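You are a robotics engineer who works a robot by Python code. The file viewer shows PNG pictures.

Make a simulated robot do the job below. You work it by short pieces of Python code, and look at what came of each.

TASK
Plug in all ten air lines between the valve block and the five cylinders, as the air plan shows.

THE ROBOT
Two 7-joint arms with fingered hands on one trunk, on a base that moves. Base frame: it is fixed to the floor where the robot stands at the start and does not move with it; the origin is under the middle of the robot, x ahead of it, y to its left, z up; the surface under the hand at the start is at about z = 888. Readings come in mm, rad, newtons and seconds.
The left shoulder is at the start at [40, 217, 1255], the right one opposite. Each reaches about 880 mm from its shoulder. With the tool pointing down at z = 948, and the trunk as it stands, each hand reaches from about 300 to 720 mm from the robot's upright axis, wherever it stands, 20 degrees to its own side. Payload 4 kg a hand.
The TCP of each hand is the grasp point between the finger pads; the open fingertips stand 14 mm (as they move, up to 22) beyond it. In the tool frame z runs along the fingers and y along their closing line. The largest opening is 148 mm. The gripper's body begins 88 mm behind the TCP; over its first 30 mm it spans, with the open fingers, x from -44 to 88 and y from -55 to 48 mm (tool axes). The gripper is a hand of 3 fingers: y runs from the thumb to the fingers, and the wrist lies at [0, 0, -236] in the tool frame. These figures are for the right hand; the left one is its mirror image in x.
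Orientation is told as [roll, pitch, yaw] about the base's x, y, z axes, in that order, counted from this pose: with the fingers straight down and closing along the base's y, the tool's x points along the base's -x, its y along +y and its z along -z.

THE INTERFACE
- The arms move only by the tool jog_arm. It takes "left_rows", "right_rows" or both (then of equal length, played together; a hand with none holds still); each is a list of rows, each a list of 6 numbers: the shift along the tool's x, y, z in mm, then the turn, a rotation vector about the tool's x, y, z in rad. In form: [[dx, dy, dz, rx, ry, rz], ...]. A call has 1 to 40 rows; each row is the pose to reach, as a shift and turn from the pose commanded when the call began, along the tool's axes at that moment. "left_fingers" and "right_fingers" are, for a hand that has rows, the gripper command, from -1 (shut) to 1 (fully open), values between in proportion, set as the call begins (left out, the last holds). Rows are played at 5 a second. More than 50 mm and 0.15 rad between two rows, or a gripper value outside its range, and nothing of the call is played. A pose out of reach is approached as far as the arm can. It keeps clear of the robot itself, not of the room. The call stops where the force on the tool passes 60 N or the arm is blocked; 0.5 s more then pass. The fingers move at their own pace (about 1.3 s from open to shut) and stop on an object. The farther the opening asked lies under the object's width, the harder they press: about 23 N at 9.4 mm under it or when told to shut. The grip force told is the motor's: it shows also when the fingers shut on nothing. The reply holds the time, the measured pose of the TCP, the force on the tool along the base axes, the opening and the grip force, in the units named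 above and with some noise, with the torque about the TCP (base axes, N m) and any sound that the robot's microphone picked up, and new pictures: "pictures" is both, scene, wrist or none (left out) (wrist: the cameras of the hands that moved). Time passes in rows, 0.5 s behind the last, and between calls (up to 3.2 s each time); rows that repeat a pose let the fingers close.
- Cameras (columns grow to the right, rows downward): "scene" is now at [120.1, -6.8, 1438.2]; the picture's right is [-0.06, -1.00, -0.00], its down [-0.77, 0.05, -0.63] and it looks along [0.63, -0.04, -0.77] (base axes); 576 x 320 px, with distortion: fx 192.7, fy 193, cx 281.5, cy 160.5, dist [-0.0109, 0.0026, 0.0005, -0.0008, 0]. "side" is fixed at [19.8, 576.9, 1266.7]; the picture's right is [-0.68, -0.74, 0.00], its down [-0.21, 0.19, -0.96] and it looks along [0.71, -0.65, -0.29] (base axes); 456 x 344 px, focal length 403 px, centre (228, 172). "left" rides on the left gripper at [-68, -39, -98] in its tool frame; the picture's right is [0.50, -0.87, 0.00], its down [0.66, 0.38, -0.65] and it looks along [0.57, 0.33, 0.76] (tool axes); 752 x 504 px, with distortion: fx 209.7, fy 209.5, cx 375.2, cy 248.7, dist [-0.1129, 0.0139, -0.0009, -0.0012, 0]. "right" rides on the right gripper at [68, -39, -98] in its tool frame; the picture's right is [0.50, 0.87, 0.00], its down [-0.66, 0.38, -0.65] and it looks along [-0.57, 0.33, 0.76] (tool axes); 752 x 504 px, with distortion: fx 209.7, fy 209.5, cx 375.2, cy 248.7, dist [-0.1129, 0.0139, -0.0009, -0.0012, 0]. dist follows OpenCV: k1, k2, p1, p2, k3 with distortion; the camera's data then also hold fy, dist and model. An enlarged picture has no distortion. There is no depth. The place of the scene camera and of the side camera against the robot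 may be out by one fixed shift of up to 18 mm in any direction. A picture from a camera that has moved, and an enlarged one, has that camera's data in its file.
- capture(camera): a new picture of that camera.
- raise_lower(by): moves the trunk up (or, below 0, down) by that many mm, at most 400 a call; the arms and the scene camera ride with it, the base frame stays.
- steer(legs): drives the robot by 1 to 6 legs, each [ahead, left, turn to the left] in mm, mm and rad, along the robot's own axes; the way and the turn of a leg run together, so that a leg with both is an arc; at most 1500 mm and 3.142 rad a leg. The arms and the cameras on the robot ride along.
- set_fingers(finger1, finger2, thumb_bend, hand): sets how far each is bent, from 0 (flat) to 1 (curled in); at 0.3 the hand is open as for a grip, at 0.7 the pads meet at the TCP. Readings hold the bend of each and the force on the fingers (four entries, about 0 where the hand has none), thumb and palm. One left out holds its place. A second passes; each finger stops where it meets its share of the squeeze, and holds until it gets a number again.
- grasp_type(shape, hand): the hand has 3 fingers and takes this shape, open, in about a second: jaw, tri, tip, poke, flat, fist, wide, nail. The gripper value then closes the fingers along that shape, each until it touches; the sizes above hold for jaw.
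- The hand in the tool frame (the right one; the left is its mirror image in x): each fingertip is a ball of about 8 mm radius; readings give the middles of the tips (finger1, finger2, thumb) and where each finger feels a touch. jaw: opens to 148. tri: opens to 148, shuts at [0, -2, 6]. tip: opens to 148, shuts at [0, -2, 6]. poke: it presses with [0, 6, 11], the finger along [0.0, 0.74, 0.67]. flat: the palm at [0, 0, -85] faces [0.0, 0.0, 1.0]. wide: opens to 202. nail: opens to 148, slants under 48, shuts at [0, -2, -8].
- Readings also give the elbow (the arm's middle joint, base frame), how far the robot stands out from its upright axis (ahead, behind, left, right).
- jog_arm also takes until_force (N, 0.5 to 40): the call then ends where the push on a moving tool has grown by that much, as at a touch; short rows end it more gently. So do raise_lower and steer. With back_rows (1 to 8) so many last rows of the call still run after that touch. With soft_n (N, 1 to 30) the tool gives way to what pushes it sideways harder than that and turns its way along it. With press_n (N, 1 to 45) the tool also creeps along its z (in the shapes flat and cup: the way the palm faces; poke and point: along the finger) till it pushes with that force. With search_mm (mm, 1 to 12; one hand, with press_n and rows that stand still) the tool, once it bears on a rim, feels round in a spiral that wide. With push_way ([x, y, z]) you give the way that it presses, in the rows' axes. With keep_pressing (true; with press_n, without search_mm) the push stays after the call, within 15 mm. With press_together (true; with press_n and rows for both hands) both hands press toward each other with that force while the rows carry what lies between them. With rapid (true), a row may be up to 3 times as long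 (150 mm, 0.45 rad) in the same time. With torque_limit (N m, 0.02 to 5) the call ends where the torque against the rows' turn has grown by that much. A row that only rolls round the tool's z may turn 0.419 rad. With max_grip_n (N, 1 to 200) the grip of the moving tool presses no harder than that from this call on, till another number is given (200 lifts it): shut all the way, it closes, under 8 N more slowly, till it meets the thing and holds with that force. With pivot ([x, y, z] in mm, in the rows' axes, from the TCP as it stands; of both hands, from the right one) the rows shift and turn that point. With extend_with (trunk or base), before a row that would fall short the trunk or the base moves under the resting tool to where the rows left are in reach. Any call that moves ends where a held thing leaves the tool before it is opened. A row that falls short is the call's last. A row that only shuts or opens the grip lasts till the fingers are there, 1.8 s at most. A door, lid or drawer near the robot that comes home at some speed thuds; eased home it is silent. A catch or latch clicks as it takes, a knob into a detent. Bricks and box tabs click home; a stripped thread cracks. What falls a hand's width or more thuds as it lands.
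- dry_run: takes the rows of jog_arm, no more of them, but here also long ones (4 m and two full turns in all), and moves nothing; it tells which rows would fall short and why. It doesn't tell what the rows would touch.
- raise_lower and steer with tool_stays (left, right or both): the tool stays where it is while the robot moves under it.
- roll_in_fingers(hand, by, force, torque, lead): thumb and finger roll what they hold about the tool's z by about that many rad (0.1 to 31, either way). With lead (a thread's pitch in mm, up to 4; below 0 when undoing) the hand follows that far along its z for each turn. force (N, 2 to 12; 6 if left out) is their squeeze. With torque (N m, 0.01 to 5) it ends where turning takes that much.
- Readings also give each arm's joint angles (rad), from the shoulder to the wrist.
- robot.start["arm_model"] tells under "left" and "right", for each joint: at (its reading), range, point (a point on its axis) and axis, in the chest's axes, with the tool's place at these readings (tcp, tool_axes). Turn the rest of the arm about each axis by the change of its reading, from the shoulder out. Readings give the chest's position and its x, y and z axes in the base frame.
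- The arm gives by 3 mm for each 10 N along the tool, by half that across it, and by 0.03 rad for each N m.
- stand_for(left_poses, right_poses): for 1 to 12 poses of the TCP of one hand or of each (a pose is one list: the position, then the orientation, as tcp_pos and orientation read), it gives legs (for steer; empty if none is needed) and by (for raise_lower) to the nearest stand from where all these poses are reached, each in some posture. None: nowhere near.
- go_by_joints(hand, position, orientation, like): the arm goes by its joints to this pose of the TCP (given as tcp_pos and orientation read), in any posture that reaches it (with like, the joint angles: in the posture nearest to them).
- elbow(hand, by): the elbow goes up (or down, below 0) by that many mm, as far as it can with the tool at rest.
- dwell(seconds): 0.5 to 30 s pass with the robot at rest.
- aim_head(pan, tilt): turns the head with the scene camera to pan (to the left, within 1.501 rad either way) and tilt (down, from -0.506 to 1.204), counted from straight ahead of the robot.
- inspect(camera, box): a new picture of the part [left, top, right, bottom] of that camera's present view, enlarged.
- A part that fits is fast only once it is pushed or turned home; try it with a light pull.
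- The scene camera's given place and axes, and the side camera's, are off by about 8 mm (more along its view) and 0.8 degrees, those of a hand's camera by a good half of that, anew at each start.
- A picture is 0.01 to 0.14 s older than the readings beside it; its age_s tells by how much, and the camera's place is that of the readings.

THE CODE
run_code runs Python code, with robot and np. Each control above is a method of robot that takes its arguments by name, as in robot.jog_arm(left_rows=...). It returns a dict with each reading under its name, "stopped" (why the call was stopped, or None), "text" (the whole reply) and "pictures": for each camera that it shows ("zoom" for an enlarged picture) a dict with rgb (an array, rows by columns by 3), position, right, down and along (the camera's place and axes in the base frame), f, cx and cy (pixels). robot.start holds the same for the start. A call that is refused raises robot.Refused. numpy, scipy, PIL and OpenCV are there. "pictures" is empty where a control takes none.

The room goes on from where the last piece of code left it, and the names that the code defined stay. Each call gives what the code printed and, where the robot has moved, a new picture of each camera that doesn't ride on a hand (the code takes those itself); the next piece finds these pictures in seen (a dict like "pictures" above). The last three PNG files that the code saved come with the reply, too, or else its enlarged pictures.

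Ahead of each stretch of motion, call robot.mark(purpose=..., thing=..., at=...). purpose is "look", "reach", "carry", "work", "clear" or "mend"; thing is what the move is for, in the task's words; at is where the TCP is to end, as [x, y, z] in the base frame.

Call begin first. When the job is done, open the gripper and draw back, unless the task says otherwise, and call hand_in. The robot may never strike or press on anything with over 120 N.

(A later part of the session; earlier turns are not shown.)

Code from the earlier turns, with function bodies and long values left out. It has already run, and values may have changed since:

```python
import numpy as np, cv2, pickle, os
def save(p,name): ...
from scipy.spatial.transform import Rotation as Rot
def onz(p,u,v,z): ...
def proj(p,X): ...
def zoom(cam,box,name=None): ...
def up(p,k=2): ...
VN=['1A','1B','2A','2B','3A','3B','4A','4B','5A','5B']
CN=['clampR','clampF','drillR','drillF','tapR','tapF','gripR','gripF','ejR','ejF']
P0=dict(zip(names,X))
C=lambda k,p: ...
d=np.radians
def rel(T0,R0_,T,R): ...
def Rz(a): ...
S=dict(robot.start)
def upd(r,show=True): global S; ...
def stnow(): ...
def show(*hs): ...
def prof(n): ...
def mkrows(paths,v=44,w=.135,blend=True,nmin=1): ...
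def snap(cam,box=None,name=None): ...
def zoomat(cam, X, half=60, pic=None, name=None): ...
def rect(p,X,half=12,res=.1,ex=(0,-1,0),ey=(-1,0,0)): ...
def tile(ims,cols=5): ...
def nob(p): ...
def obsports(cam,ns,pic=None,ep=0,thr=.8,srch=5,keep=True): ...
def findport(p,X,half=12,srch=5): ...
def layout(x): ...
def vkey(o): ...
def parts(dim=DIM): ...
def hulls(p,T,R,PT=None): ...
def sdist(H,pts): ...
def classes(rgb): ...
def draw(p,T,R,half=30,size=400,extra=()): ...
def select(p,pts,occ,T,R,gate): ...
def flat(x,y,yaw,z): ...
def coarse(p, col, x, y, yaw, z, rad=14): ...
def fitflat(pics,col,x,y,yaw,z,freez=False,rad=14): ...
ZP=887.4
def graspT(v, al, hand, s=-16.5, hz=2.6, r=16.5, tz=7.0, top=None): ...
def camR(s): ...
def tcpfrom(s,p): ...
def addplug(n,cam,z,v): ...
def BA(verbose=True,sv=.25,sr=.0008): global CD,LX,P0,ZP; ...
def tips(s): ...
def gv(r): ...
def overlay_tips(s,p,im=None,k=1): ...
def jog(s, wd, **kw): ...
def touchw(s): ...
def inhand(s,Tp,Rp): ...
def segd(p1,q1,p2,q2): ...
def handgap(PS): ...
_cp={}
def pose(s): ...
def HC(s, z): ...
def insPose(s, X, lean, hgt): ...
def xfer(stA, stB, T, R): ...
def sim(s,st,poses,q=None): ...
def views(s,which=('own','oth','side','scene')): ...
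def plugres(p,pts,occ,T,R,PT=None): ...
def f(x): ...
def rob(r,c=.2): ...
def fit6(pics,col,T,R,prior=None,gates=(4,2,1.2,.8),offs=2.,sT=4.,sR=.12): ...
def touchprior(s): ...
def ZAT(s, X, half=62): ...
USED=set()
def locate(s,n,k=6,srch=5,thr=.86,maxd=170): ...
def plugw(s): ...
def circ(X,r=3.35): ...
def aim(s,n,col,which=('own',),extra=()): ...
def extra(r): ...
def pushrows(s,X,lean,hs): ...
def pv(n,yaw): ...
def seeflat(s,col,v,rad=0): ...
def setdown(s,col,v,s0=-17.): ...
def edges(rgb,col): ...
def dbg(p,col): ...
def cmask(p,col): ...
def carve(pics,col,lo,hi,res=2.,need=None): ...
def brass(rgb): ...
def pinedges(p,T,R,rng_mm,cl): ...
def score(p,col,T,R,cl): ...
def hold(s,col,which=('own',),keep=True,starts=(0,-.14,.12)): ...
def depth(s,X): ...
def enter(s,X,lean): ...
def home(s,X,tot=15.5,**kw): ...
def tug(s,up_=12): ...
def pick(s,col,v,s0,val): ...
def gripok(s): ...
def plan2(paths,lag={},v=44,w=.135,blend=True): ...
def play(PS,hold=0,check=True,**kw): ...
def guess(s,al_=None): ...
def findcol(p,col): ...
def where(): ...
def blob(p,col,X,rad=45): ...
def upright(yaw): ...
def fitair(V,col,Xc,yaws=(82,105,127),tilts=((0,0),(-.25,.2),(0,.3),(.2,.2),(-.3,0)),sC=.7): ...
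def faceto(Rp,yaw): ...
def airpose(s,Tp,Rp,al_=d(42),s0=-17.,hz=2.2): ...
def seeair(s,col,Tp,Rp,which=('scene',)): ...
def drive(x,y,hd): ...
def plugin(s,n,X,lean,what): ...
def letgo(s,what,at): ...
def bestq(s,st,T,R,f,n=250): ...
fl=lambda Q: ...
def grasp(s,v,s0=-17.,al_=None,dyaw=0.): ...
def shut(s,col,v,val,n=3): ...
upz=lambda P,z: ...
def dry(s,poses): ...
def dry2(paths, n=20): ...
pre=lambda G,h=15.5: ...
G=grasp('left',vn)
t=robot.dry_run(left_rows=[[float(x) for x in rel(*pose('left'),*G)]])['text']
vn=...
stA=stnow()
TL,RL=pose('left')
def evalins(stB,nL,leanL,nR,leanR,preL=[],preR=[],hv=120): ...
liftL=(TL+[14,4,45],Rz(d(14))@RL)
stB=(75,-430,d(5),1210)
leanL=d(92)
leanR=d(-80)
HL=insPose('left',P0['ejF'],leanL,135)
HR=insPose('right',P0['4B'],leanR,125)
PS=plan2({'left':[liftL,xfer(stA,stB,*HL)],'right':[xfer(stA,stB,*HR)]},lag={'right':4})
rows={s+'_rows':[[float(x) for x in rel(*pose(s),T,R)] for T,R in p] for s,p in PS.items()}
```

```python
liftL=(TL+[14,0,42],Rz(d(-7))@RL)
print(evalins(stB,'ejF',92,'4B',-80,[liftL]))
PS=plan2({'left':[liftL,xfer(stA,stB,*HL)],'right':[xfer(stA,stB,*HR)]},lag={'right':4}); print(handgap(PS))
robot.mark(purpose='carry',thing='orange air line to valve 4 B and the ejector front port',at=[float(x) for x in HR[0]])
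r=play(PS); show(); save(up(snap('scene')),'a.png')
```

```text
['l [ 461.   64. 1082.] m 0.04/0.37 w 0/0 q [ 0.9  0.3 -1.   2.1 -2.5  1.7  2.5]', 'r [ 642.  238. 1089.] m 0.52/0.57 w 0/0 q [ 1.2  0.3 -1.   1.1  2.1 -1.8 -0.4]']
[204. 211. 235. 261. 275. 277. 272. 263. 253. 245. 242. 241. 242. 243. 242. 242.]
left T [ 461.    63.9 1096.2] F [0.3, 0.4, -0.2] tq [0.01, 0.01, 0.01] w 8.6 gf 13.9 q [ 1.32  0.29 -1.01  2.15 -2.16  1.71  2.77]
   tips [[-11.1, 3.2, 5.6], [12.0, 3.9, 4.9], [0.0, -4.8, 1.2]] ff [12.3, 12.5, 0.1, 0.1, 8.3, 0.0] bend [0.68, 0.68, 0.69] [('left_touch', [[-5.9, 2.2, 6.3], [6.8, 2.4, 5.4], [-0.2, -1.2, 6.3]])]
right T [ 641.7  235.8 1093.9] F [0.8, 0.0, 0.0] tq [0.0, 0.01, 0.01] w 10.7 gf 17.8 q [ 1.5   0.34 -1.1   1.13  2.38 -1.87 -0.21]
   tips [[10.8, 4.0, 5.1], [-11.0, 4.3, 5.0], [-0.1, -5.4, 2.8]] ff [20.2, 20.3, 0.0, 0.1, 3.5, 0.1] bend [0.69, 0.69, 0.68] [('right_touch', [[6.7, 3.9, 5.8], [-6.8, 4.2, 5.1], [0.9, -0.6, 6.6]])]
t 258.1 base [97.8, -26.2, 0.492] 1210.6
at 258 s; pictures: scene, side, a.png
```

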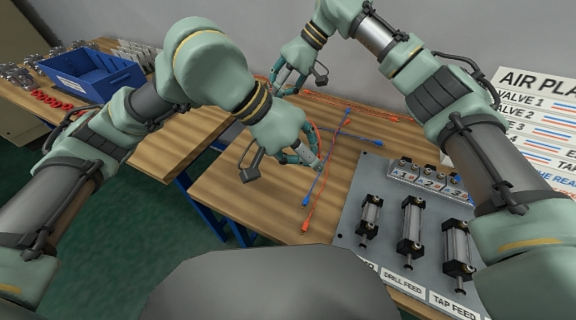

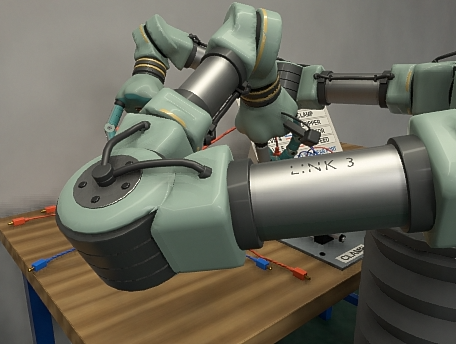

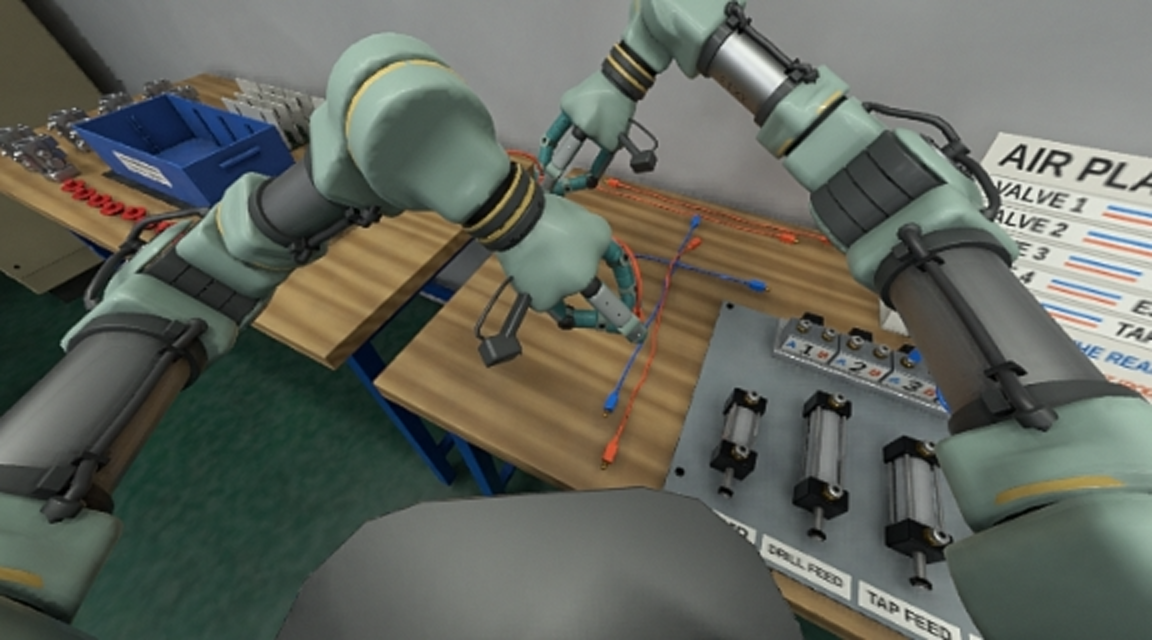

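```python
ims=hold('left','o')+hold('right','o')
if gripok('left') and gripok('right'):
    robot.mark(purpose='carry',thing='orange air line to valve 4 B and the ejector front port',at=[float(x) for x in HR[0]])
    r=drive(*stB[:3]); show()
save(tile(ims,2),'a.png'); save(snap('right'),'b.png'); save(snap('left'),'c.png')
```

```text
left scores [6.9, 6.6, 6.9] rms 0.10 alpha 37.3 face [ 0.41 -4.44 21.26] change [-0.07  0.64  1.08] 2.2 deg touches [[-15.8, 6.4, 3.8], [-16.8, -6.3, 4.1], [-13.8, 0.7, 6.5]]
right scores [11.2, 11.8, 12.0] rms 0.05 alpha 36.0 face [ 0.08 -2.67 20.05] change [0.07 0.92 0.44] 1.5 deg touches [[-15.4, -6.7, 2.6], [-16.1, 6.7, 3.7], [-12.1, -1.1, 6.1]]
left T [ 442.5 -483.4 1097.1] F [-0.6, 1.1, 0.1] tq [-0.03, -0.01, 0.03] w 7.9 gf 10.6 q [ 1.32  0.29 -1.01  2.15 -2.16  1.71  2.77]
   tips [[-11.1, 3.2, 5.6], [11.5, 3.0, 5.9], [0.2, -6.5, 2.4]] ff [9.9, 9.7, 0.1, 0.1, 5.4, 0.0] bend [0.68, 0.68, 0.69] [('left_touch', [[-6.1, 2.7, 6.1], [7.0, 2.8, 6.0], [0.4, -0.7, 6.2]])]
right T [ 678.1 -396.2 1093.2] F [0.2, -1.0, -1.2] tq [0.0, 0.01, -0.01] w 11.4 gf 18.9 q [ 1.5   0.34 -1.1   1.12  2.38 -1.88 -0.22]
   tips [[10.8, 4.0, 5.1], [-11.5, 3.7, 4.6], [0.2, -7.2, 3.9]] ff [20.6, 20.8, 0.0, 0.0, 2.9, 0.0] bend [0.69, 0.69, 0.68] [('right_touch', [[6.3, 4.3, 5.0], [-6.0, 4.4, 4.9], [0.1, -2.1, 5.7]])]
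t 261.8 base [71.8, -423.8, 0.079] 1209.8
at 262 s; pictures: scene, side, a.png, b.png, c.png
```

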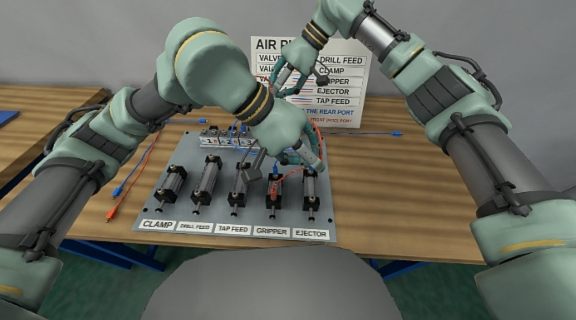

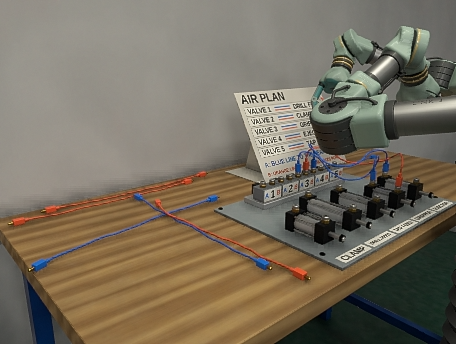

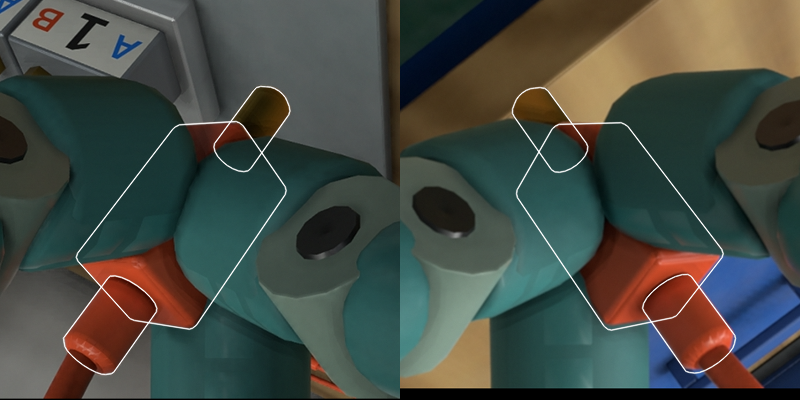

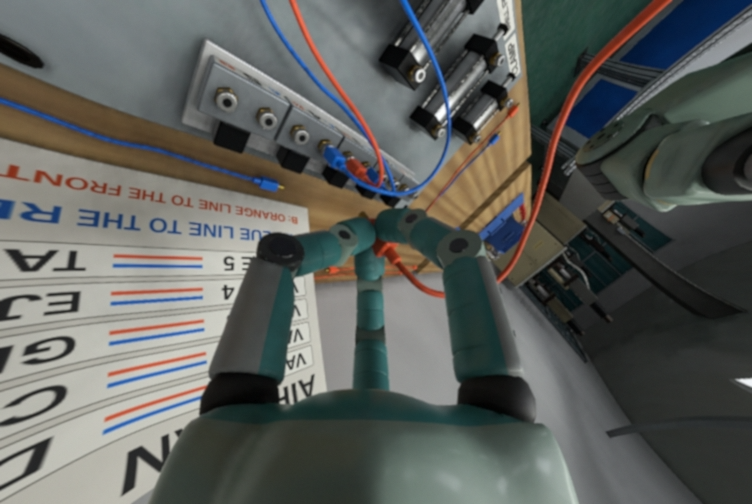

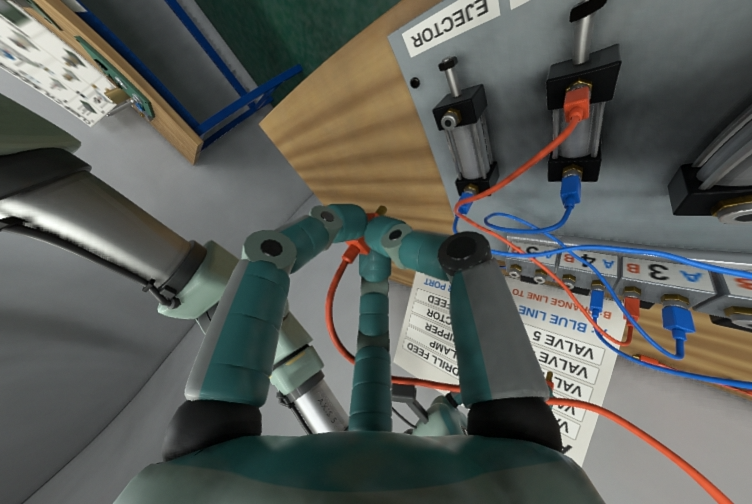

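```python
def cables(lo=(400,-560,930),hi=(720,-200,1070),res=3.,cams=('left','right','side','scene'),need=3):
    V=[]
    for c in cams:
        if c in('left','right'): p=HC(c,snap(c)); 
        else: p=C(c,zoomat(c,(np.array(lo)+hi)/2,95 if c=='side' else 100))
        V.append(p)
    out={}
    for col in 'bo':
        g=np.stack(np.meshgrid(*[np.arange(a,b,res) for a,b in zip(lo,hi)],indexing='ij'),-1).reshape(-1,3); cnt=np.zeros(len(g))
        for p in V:
            m=cv2.dilate((classes(p['rgb'])[col]>0).astype(np.uint8),np.ones((5,5),np.uint8)); c_=(g-p['position'])@np.c_[p['right'],p['down'],p['along']]
            uv=np.round(np.nan_to_num(proj(p,g))).astype(int); Hh,W=m.shape
            ok=(uv[:,0]>=0)&(uv[:,1]>=0)&(uv[:,0]<W)&(uv[:,1]<Hh)&(c_[:,2]>10)&(np.hypot(c_[:,0],c_[:,1])<2.6*c_[:,2]); cnt[ok]+=m[uv[ok,1],uv[ok,0]]
        out[col]=g[cnt>=need]
    # top view (x up, y to the left), and a view from the right (x right, z up)
    k=2.; W=int((hi[1]-lo[1])*k); Hh=int((hi[0]-lo[0])*k); im=np.full((Hh,W,3),235,np.uint8); im2=np.full((Hh,int((hi[2]-lo[2])*k)+20,3),225,np.uint8)
    for n in VN+CN:
        u=(int((hi[1]-P0[n][1])*k),int((hi[0]-P0[n][0])*k)); cv2.circle(im,u,14,(90,90,90),1); cv2.putText(im,n,(u[0]-14,u[1]+28),0,.4,(0,0,0),1)
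    for col,G in out.items():
        for X in G[np.argsort(G[:,2])]:
            t=(X[2]-lo[2])/(hi[2]-lo[2]); c=(int(30+190*t),int(30+190*t),255) if col=='b' else (255,int(20+200*t),0)
            cv2.circle(im,(int((hi[1]-X[1])*k),int((hi[0]-X[0])*k)),3,c,-1); cv2.circle(im2,(int((X[2]-lo[2])*k),int((hi[0]-X[0])*k)),2,c,-1)
    for z in range(int(lo[2]//50+1)*50,int(hi[2]),50): cv2.line(im2,(int((z-lo[2])*k),0),(int((z-lo[2])*k),Hh),(0,0,0),1); cv2.putText(im2,str(z),(int((z-lo[2])*k),12),0,.4,(0,0,0),1)
    return out,np.hstack([im,im2]),V
cb,im,V=cables(); save(im,'a.png'); save(V[2],'b.png'); save(V[3],'c.png')
```

```text
code127:12: RuntimeWarning: invalid value encountered in cast
  uv=np.round(np.nan_to_num(proj(p,g))).astype(int); Hh,W=m.shape
at 262 s; pictures: a.png, b.png, c.png
```

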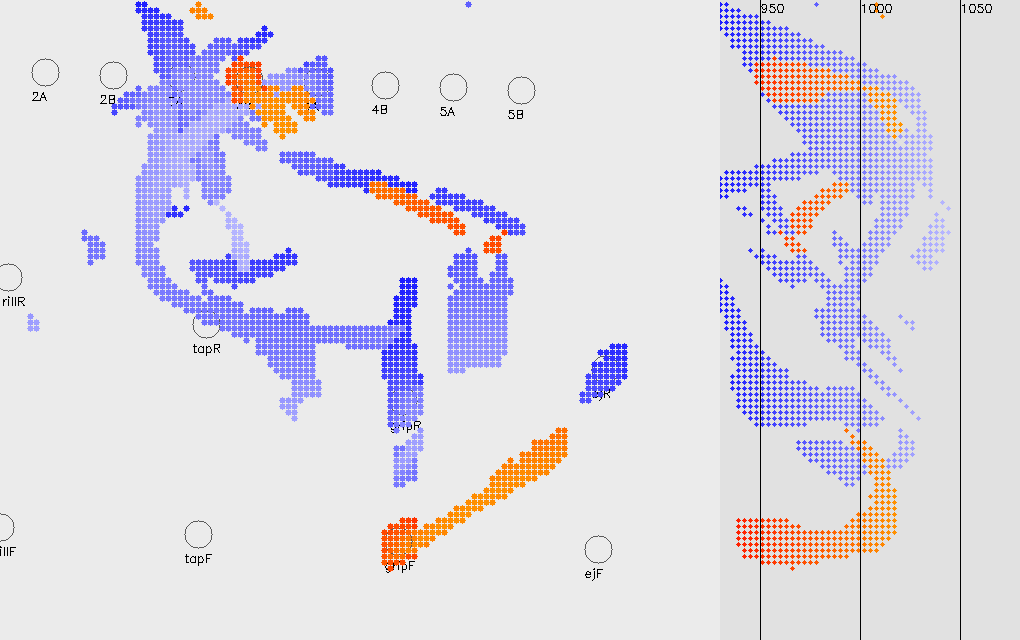

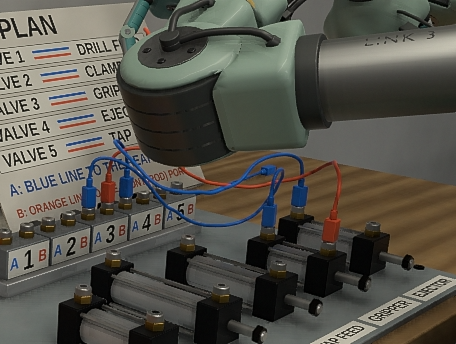

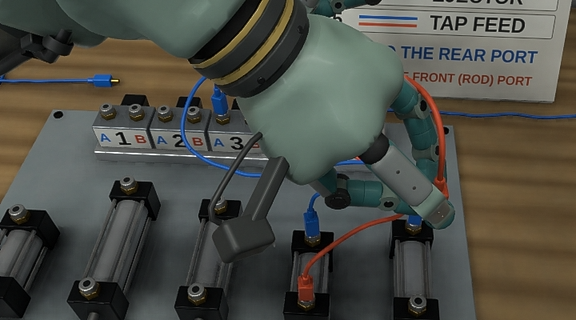

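```python
PL20=insPose('left',P0['ejF'],leanL,20); PR20=insPose('right',P0['4B'],leanR,20)
robot.mark(purpose='carry',thing='orange air line to valve 4 B and the ejector front port',at=[float(x) for x in PL20[0]])
PS=plan2({'left':[(PL20[0]+[-4,0,60],PL20[1]),PL20],'right':[(PR20[0]+[3,-5,60],PR20[1]),PR20]},v=32); print(handgap(PS))
r=play(PS,hold=2); show()
XL,imL=aim('left','ejF','o'); XR,imR=aim('right','4B','o'); save(tile(imL+imR,4),'a.png')
```

```text
[244. 247. 247. 245. 243. 242.]
left T [ 441.8 -488.7  980.9] F [0.6, 0.5, -0.8] tq [-0.01, 0.0, -0.01] w 7.9 gf 10.4 q [ 1.12  0.32 -1.18  2.15 -2.35  1.59  2.73]
   tips [[-11.1, 3.2, 5.6], [11.5, 3.0, 5.9], [0.2, -6.5, 2.4]] ff [9.8, 9.6, 0.0, 0.0, 5.2, 0.1] bend [0.68, 0.68, 0.69] [('left_touch', [[-5.5, 2.6, 5.8], [7.5, 3.2, 4.6], [0.7, -1.4, 6.4]])]
right T [ 678.4 -405.   988.9] F [0.0, -0.1, -0.5] tq [-0.04, 0.03, 0.01] w 11.0 gf 18.9 q [ 1.29  0.36 -1.06  1.16  2.2  -1.75 -0.41]
   tips [[11.5, 4.4, 3.3], [-11.5, 3.7, 4.6], [0.2, -7.2, 3.9]] ff [21.5, 21.4, 0.1, 0.1, 3.3, 0.0] bend [0.69, 0.69, 0.68] [('right_touch', [[5.5, 3.9, 3.8], [-5.3, 4.3, 3.6], [-0.5, -2.2, 6.3]])]
t 263.9 base [71.8, -423.8, 0.079] 1209.8
left scores [7.3, 6.9, 7.5] rms 0.15 alpha 37.3 face [ 0.49 -4.57 21.7 ] change [ 0.08 -0.13  0.45] 0.5 deg touches [[-16.9, 6.3, 3.8], [-18.4, -6.7, 4.3], [-14.1, 0.1, 6.7]]
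port ejF seen ['ejF'] offset [ 0.4   0.52 -0.25] res 0.0
tip - port [-1.97  0.11  7.3 ] tilt 0.5
right scores [20.7, 20.7, 20.6] rms 0.17 alpha 34.6 face [ 0.2  -2.9  19.63] change [ 0.12 -0.22 -0.42] 2.2 deg touches [[-17.1, -5.2, 2.8], [-17.1, 5.7, 3.9], [-11.3, 0.2, 7.1]]
port 4B seen ['4B', '5A', '5B', 'tapR'] offset [-0.64  1.15 -0.89] res 0.5
tip - port [ 0.13 -3.5   9.95] tilt 2.3
at 264 s; pictures: scene, side, a.png
```

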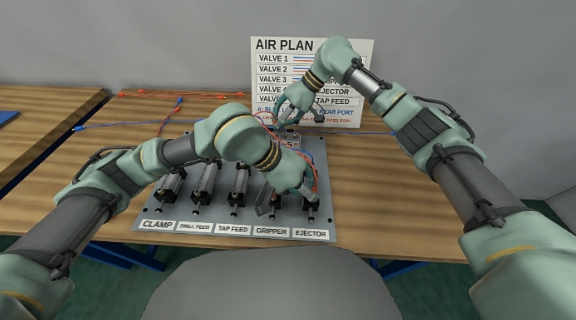

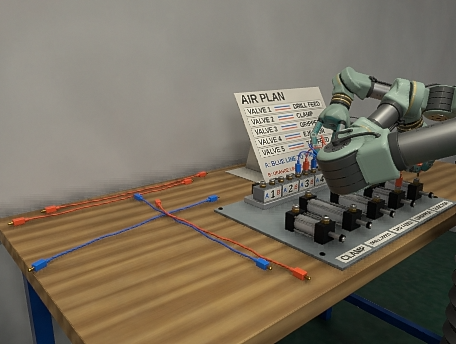

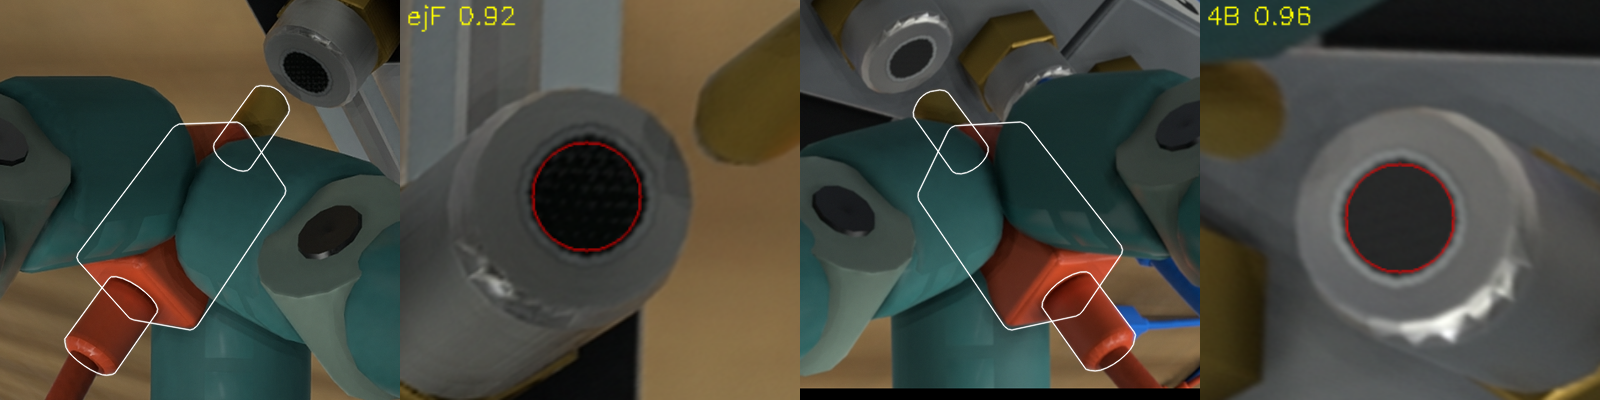

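```python
okL=plugin('left','ejF',XL,leanL,'orange line into the ejector front port'); print(okL); show('left')
save(zoom('left',[290,150,470,280]),'a.png')
```

```text
STOPPED: stopped in row 5 (left hand): the force on the tool changed by as much as was asked; the commanded pose now lies on the row's line, as far along as the tool got
entered [ 0.97 -3.86  0.09] F [-1.0, 1.2, 2.0] ff [11.1, 10.5, 0.1, 0.1, 5.3, 0.0]
False
left T [ 445.6 -493.1  973.8] F [-1.0, 1.2, 2.0] tq [-0.02, -0.01, 0.02] w 7.8 gf 10.3 q [ 1.1   0.32 -1.19  2.13 -2.35  1.57  2.69]
   tips [[-11.1, 3.2, 5.6], [11.6, 2.1, 5.1], [0.2, -5.0, 2.1]] ff [11.1, 10.5, 0.1, 0.1, 5.3, 0.0] bend [0.68, 0.68, 0.69] [('left_touch', [[-5.7, 3.3, 6.4], [7.5, 2.9, 5.5], [-0.4, 0.4, 6.2]])]
t 265.6 base [71.8, -423.8, 0.079] 1209.8
at 266 s; pictures: scene, side, a.png
```

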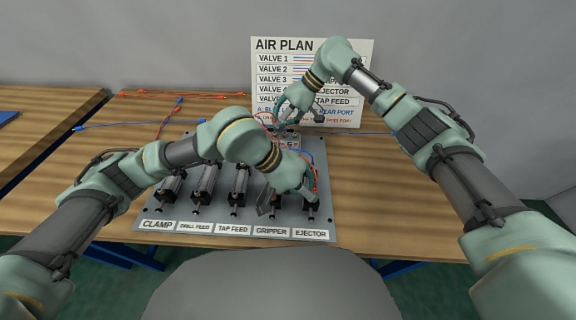

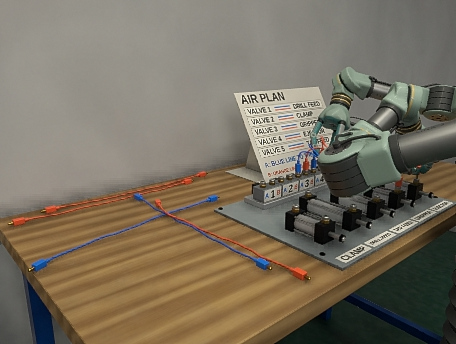

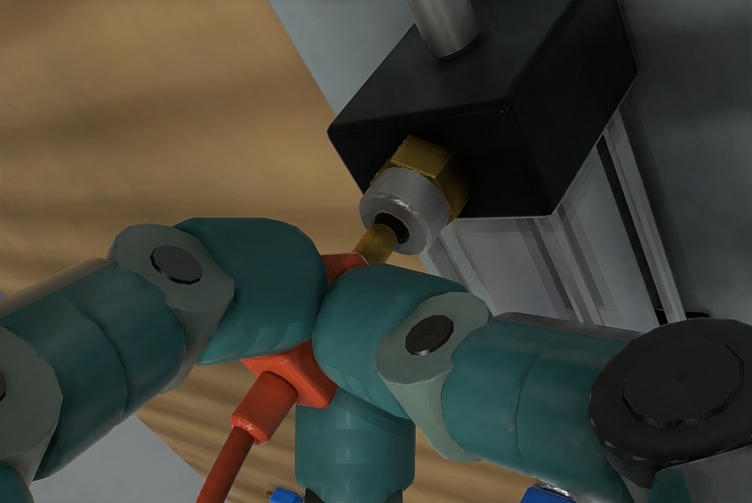

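```python
print('PL20',PL20[0],'PR20',PR20[0])
for s in ('left','right'):
    print(s,'cached',pose(s)[0],'fresh',[tcpfrom(s,robot.capture(camera=s)['pictures'][s])[0].round(1).tolist() for _ in range(3)])
def fresh(n=3):
    # poses at rest, averaged over several camera readings
    for s in ('left','right'):
        P=[tcpfrom(s,robot.capture(camera=s)['pictures'][s]) for _ in range(n)]
        _cp[(S['clock'],s)]=(np.mean([p[0] for p in P],0),Rot.from_matrix([p[1] for p in P]).mean().as_matrix())
fresh()
XL2,imL=aim('left','ejF','o'); XR,imR=aim('right','4B','o'); print(depth('left',XL)); save(tile(imL+imR,4),'a.png')
```

```text
PL20 [ 444.6  -489.97  982.53] PR20 [ 679.19 -402.24  988.95]
left cached [ 445.78 -492.89  973.67] fresh [[446.0, -492.7, 973.5], [446.0, -492.7, 973.5], [446.0, -492.7, 973.5]]
right cached [ 678.66 -404.47  988.57] fresh [[678.7, -404.0, 988.4], [678.7, -404.0, 988.4], [678.7, -404.0, 988.4]]
left scores [5.0, 4.8, 4.8] rms 0.10 alpha 38.4 face [ 0.49 -4.1  21.81] change [0.   0.47 0.1 ] 1.7 deg touches [[-16.4, 6.7, 3.9], [-17.4, -6.5, 4.4], [-15.0, 1.3, 6.2]]
no ports seen
tip - port [ 1.31 -3.36 -0.07] tilt 1.4
right scores [21.0, 21.0, 21.0] rms 0.17 alpha 35.8 face [-0.2  -2.85 20.19] change [-0.4   0.05  0.56] 1.4 deg touches [[-17.5, -6.0, 3.4], [-15.8, 6.6, 4.7], [-10.6, -0.8, 7.0]]
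port 4B seen ['4B', '5A', '5B', 'tapR'] offset [-0.57  1.67 -0.93] res 0.7
tip - port [ 0.57 -3.29  9.26] tilt 1.1
[ 0.91 -3.88  0.18]
at 266 s; pictures: a.png
```

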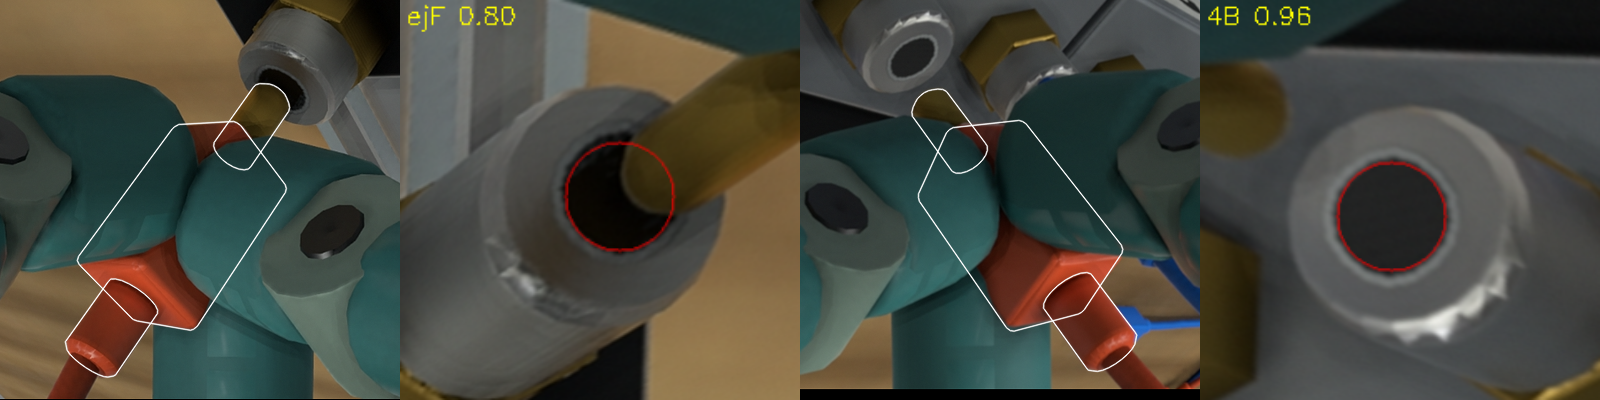

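```python
robot.mark(purpose='mend',thing='orange line into the ejector front port',at=[float(x) for x in insPose('left',XL,leanL,0)[0]])
r=upd(robot.jog_arm(left_rows=pushrows('left',XL,leanL,[2,1.5,-1,-3.5,-5.5]),until_force=6.5)); dp=depth('left',XL); print(dp,S['left_ft_force'])
if not r['stopped'] and dp[2]<-2.2:
    robot.mark(purpose='work',thing='orange line into the ejector front port',at=[float(x) for x in insPose('left',XL,leanL,0)[0]])
    okL=home('left',XL); print(okL)
    if okL: USED.add('ejF'); tug('left')
show('left'); save(zoom('left',[290,150,470,280]),'a.png')
```

```text
STOPPED: stopped in row 5 (left hand): the force on the tool changed by as much as was asked; the commanded pose now lies on the row's line, as far along as the tool got
[0.04 2.43 0.39] [-0.7, -0.3, 2.7]
left T [ 444.4 -486.1  973.9] F [-0.7, -0.3, 2.7] tq [0.0, 0.03, 0.01] w 7.8 gf 10.8 q [ 1.1   0.34 -1.19  2.14 -2.34  1.56  2.65]
   tips [[-11.1, 3.2, 5.6], [12.3, 3.7, 6.2], [0.2, -5.0, 2.1]] ff [11.3, 10.8, 0.0, 0.0, 4.8, 0.1] bend [0.68, 0.68, 0.69] [('left_touch', [[-6.7, 3.3, 6.7], [7.3, 3.5, 5.3], [-0.8, 0.2, 5.5]])]
t 267.3 base [71.8, -423.8, 0.079] 1209.8
at 267 s; pictures: scene, side, a.png
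```

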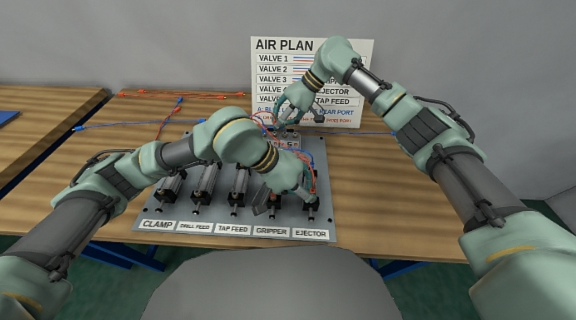

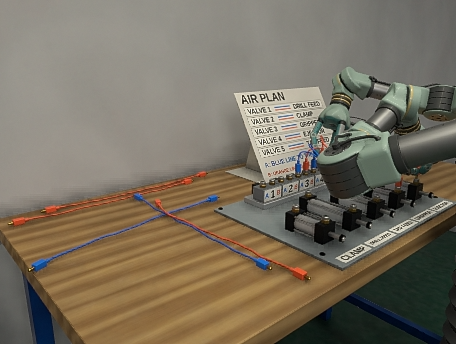

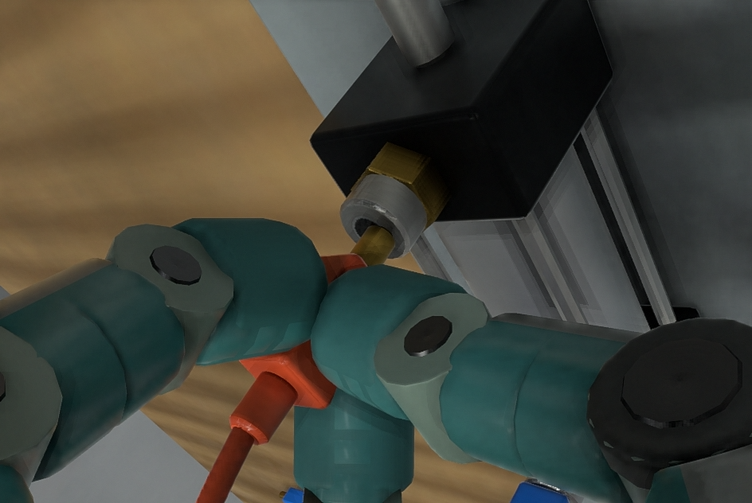

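```python
robot.mark(purpose='mend',thing='orange line into the ejector front port',at=[float(x) for x in insPose('left',XL,leanL,0)[0]])
r=jog('left',[[0,-1.1,.3],[0,-2.2,0],[0,-2.2,-1],[0,-2.2,-3.5],[0,-2.2,-6]],until_force=6.5); dp=depth('left',XL); print(dp,S['left_ft_force'])
if not r['stopped'] and dp[2]<-2.2:
    robot.mark(purpose='work',thing='orange line into the ejector front port',at=[float(x) for x in insPose('left',XL,leanL,0)[0]])
    okL=home('left',XL); print(okL)
    if okL: USED.add('ejF'); tug('left')
show('left'); save(zoom('left',[290,150,470,280]),'a.png')
```

```text
[-0.08  0.75 -4.42] [-1.4, 0.8, 4.5]
heard snap
home [  0.18   0.67 -14.51] F [-1.6, 1.9, 15.4] ff [13.2, 12.2, 0.0, 0.0, 5.8, 0.0]
True
pull [-1.4, 0.0, -5.7] None
left T [ 443.9 -488.5  962. ] F [-1.4, 0.0, -5.7] tq [-0.02, -0.02, 0.0] w 7.2 gf 10.3 q [ 1.08  0.33 -1.2   2.13 -2.36  1.55  2.65]
   tips [[-12.6, 2.4, 5.9], [12.2, 1.9, 6.5], [-0.4, -4.0, 2.1]] ff [9.2, 9.0, 0.1, 0.0, 6.4, 0.0] bend [0.68, 0.68, 0.69] [('left_touch', [[-6.2, 2.5, 6.3], [6.5, 2.2, 6.1], [-0.4, -0.2, 4.7]])]
t 272.5 base [71.8, -423.8, 0.079] 1209.9
at 272 s; pictures: scene, side, a.png
```

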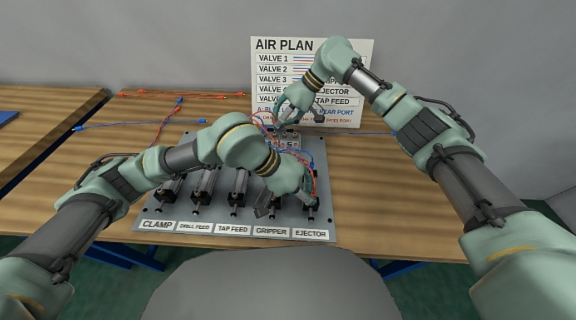

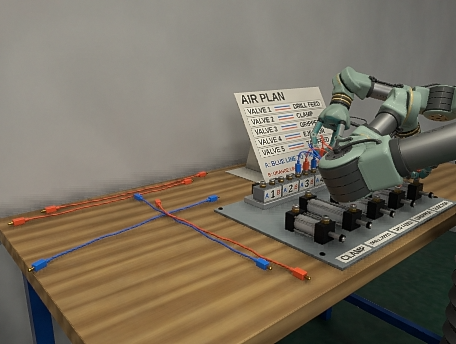

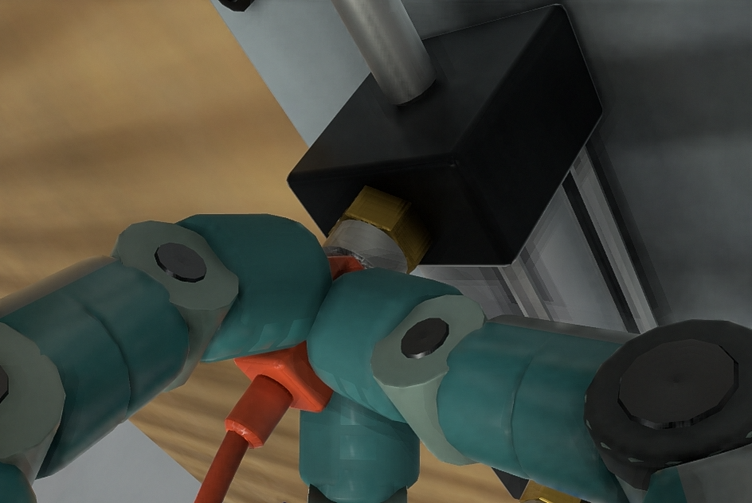

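```python
letgo('left','orange line at the ejector front port',pose('left')[0])
XR,imR=aim('right','4B','o')
okR=plugin('right','4B',XR,leanR,'orange line into valve port 4 B'); print(okR); show('right')
save(tile(imR,2),'b.png'); save(zoom('right',[290,150,470,280]),'a.png')
```

```text
open [0.0, 0.1, 0.0, 0.0, 0.6, 0.1] [-0.3, 0.3, 1.0]
right scores [23.2, 23.1, 22.7] rms 0.19 alpha 34.3 face [ 0.07 -2.49 20.2 ] change [0.27 0.36 0.01] 1.5 deg touches [[-16.4, -6.6, 1.6], [-16.3, 7.2, 4.2], [-11.1, -1.2, 7.3]]
port 4B seen ['4B', '5A', '5B', 'tapR'] offset [-0.82  1.41 -1.13] res 0.5
tip - port [ 0.12 -2.58  9.67] tilt 2.3
entered [ 0.3  -0.56 -1.76] F [-1.4, -0.3, 3.8] ff [19.4, 18.4, 0.0, 0.0, 2.1, 0.0]
False
right T [ 678.3 -400.9  977.5] F [-1.4, -0.3, 3.8] tq [0.06, 0.06, 0.03] w 10.4 gf 16.7 q [ 1.28  0.34 -1.08  1.15  2.17 -1.74 -0.37]
   tips [[10.6, 3.8, 4.8], [-10.7, 4.3, 5.3], [-0.2, -6.4, 2.8]] ff [19.4, 18.4, 0.0, 0.0, 2.1, 0.0] bend [0.69, 0.69, 0.68] [('right_touch', [[7.5, 4.5, 5.4], [-6.1, 5.0, 5.2], [0.7, -1.2, 7.5]])]
t 275.2 base [71.8, -423.8, 0.079] 1210.3
at 275 s; pictures: scene, side, b.png, a.png
```

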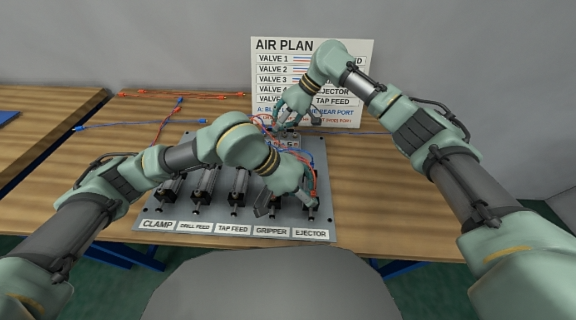

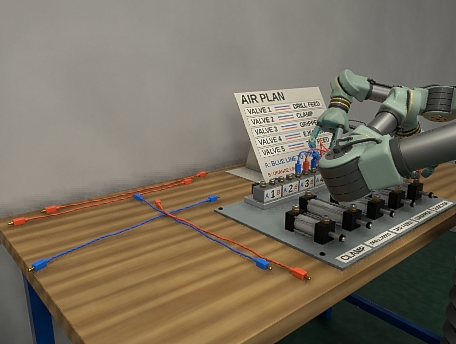

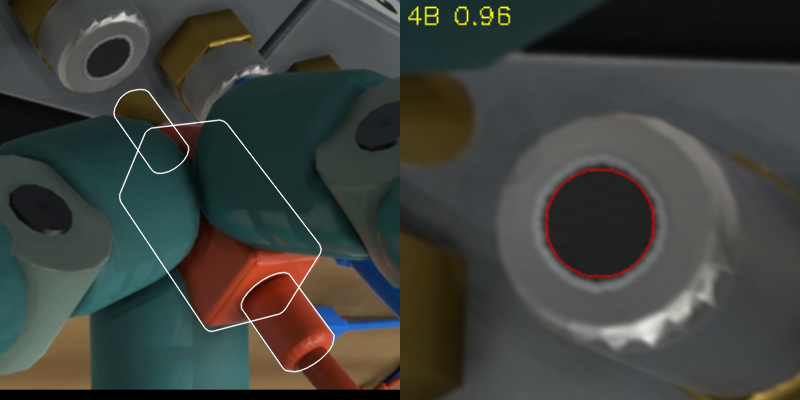

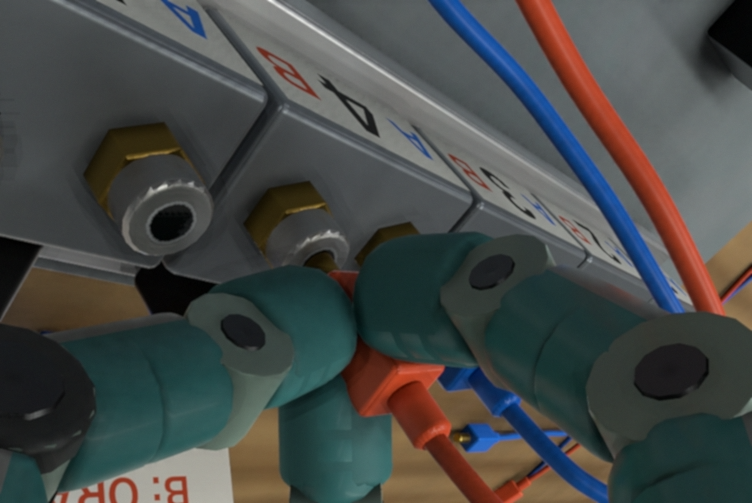

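```python
robot.mark(purpose='work',thing='orange line into valve port 4 B',at=[float(x) for x in insPose('right',XR,leanR,0)[0]])
okR=home('right',XR,tot=16); print(okR)
if okR: USED.add('4B'); tug('right')
show('right'); save(zoom('right',[290,150,470,280]),'a.png')
```

```text
heard snap
home [  0.64  -0.6  -12.11] F [-0.8, -4.1, 14.9] ff [25.2, 24.0, 0.0, 0.1, 3.7, 0.1]
True
pull [0.0, 0.7, -4.1] None
right T [ 677.9 -402.4  967.6] F [0.0, 0.7, -4.1] tq [0.0, -0.02, -0.01] w 11.9 gf 19.7 q [ 1.27  0.35 -1.08  1.16  2.15 -1.72 -0.38]
   tips [[11.9, 4.2, 3.6], [-10.8, 4.3, 3.0], [0.0, -6.7, 2.2]] ff [19.8, 20.8, 0.1, 0.0, 1.4, 0.1] bend [0.69, 0.69, 0.68] [('right_touch', [[7.4, 4.1, 2.9], [-6.2, 3.5, 3.5], [0.3, -1.1, 6.3]])]
t 278.1 base [71.8, -423.7, 0.079] 1209.4
at 278 s; pictures: scene, side, a.png
```

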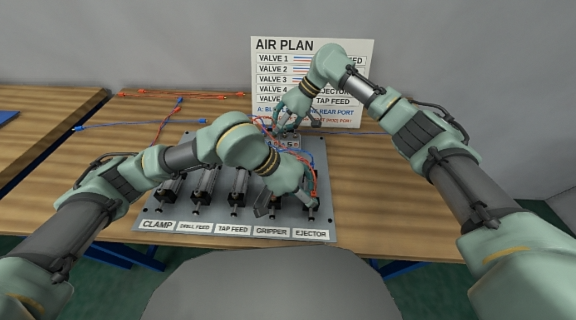

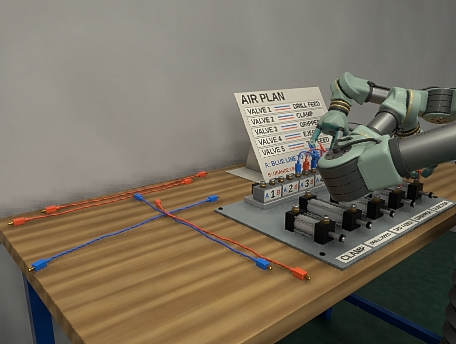

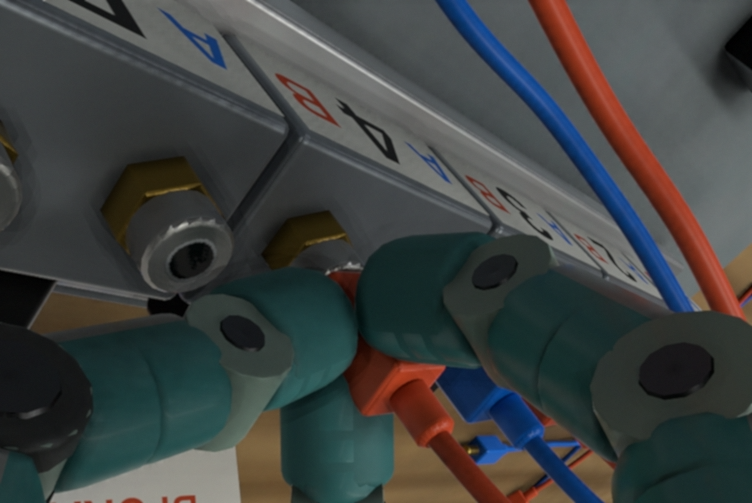

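```python
p=C('scene',zoomat('scene',[760,-825,886],48)); 
v10,e,k=fitflat([p],'b',757,-826,d(-90),ZP,rad=25); print(v10,np.degrees(v10[2]),e,k); save(draw(p,*flat(*v10),half=60),'a.png')
stA=stnow(); TR,RR=pose('right'); TL,RL=pose('left')
G10=grasp('right',v10); r1=(TR-RR[:,2]*70,RR)
print(sim('right',stA,[(TR,RR),r1,pre(G10,170),G10]))
for dy,hd in ((0,-15),(-80,0),(-80,-15),(-150,0),(-150,-20)):
    st=(stA[0],stA[1]+dy,d(hd),1210); print(dy,hd,bestq('right',st,*G10,lambda Q:Q[:,0]>0))
print(bestq('right',stA,*G10,lambda Q:(Q[:,0]>0)&(Q[:,5]<0)))
save(up(snap('scene')),'b.png')
```

```text
[ 740.44 -811.07   -1.97  885.84] -113.02696014328443 0.860715336217629 57
(array([ 1.39,  0.11, -1.3 ,  0.07,  1.09, -2.03, -0.45]), np.float64(0.0), np.float64(128.8))
0 -15 (-1, None)
-80 0 (-1, None)
-80 -15 (-1, None)
-150 0 (-1, None)
-150 -20 (-1, None)
(-1, None)
at 278 s; pictures: a.png, b.png
```

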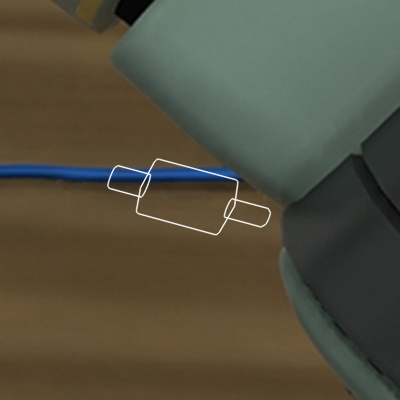

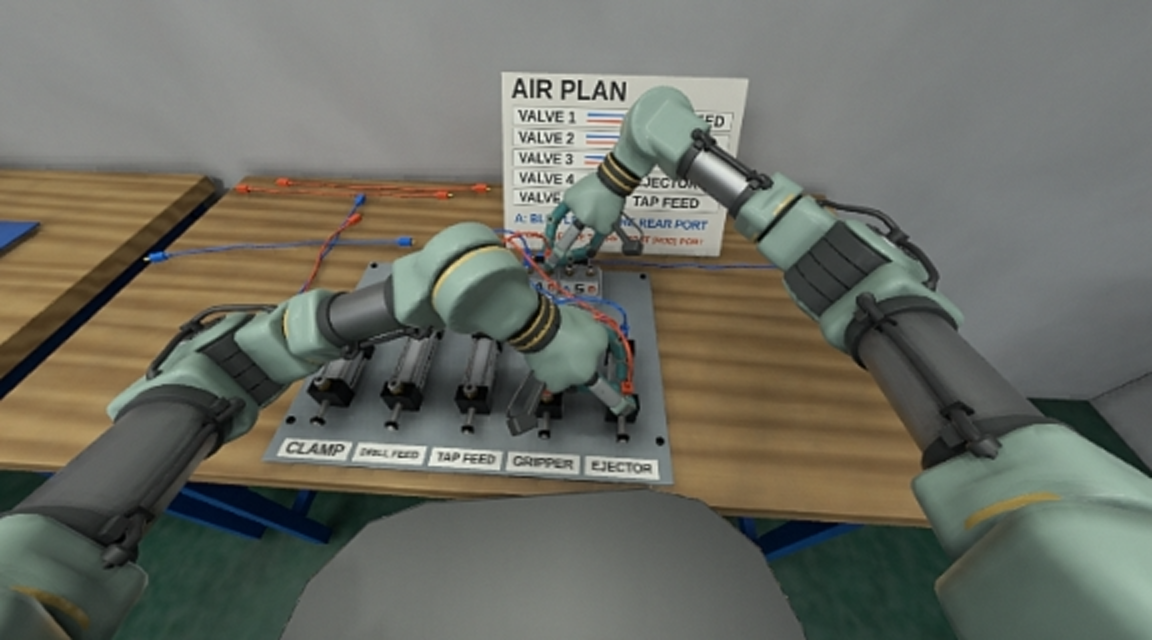

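```python
v10=np.array([755,-838,d(-90),ZP]); G10=grasp('right',v10); G10L=grasp('left',v10)
print(sim('right',stA,[(TR,RR),r1,pre(G10,170),G10]))
for x,y,hd in ((72,-424,4.5),(85,-424,-15),(85,-500,0),(85,-500,-20),(85,-570,0),(85,-570,-20),(85,-570,-35),(85,-650,-20),(85,-750,0),(85,-500,-35),(85,-424,-30)):
    st=(x,y,d(hd),1210); a=bestq('right',st,*G10,lambda Q:Q[:,0]>0,n=200); b=bestq('left',st,*G10L,lambda Q:Q[:,0]>0,n=200)
    print(x,y,hd,'R',a[0],None if a[1] is None else a[1].round(1),'L',b[0],None if b[1] is None else b[1].round(1))
save(np.zeros((8,8,3),np.uint8),'a.png')
```

```text
(array([ 1.33,  0.15, -1.84,  0.18,  1.5 , -1.75, -0.75]), np.float64(0.14), np.float64(3.7))
72 -424 4.5 R -1 None L -1 None
85 -424 -15 R -1 None L -1 None
85 -500 0 R -1 None L -1 None
85 -500 -20 R -1 None L -1 None
85 -570 0 R -1 None L -1 None
85 -570 -20 R -1 None L 0.21 [ 1.2  0.  -0.8  0.5 -2.   1.3 -1.5]
85 -570 -35 R -1 None L 0.81 [ 1.   0.5 -0.8  1.1 -2.   1.2 -1.1]
85 -650 -20 R -1 None L 0.6 [ 1.   0.3 -0.7  0.9 -2.1  1.4 -1.4]
85 -750 0 R -1 None L -1 None
85 -500 -35 R -1 None L 0.54 [ 1.   0.3 -0.6  0.8 -2.2  1.3 -1.2]
85 -424 -30 R -1 None L -1 None
at 278 s; pictures: a.png
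```

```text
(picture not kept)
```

```python
p=C('scene',snap('scene'))
for uv in ((1060,400),(1097,400),(1150,372),(1150,440)): print(uv,onz(p,uv[0]/2,uv[1]/2,0).round())
save(zoom('scene',[456,120,576,260]),'a.png')
print(S['right_elbow'],S['left_elbow'],[ (k,S[k]) for k in S if 'stand' in k or 'out' in k])
l1=(TL-RL[:,2]*45,RL); l2=(TL-RL[:,2]*100+[0,0,35],RL)
for stB in [(85,-540,d(-33),1210),(85,-570,d(-30),1210),(85,-600,d(-25),1210),(85,-520,d(-35),1210)]:
    PLx=xfer(stA,stB,*pre(G10L,230)); q1,m1,w1=sim('left',stA,[(TL,RL),l1,l2,PLx]); q2,m2,w2=sim('left',stB,[pre(G10L,230),G10L],q1)
    print(stB[:2],round(np.degrees(stB[2])),PLx[0],(PLx[0]-236*PLx[1][:,2]).round(),m1,w1,m2,w2,q2)
```

```text
(1060, 400) [  977. -2414.     0.]
(1097, 400) [  981. -2564.     0.]
(1150, 372) [ 1120. -2905.     0.]
(1150, 440) [  817. -2619.     0.]
[480.6, -708.3, 1120.3] [401.3, -85.0, 1055.8] [("right joints allow a turn about the tool's z of", [3.84, -2.793]), ('stands out', [673.0, 276.0, 378.0, 396.0])]
(85, -540) -33 [ 774.66 -238.88 1126.2 ] [ 668. -100. 1284.] 0.33 0.0 0.86 0.0 [ 1.15  0.46 -1.15  0.91 -1.68  1.02 -1.13]
(85, -570) -30 [ 766.37 -251.2  1126.2 ] [ 667. -107. 1284.] 0.33 0.0 0.86 0.0 [ 1.14  0.45 -1.15  0.92 -1.67  1.04 -1.17]
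(85, -600) -25 [ 763.97 -286.29 1126.2 ] [ 678. -134. 1284.] 0.33 0.0 0.79 0.0 [ 1.16  0.39 -1.15  0.87 -1.66  1.09 -1.26]
(85, -520) -35 [ 780.51 -229.89 1126.2 ] [ 669.  -95. 1284.] 0.33 0.0 0.85 0.0 [ 1.15  0.46 -1.14  0.89 -1.68  1.   -1.11]
at 278 s; pictures: a.png
```

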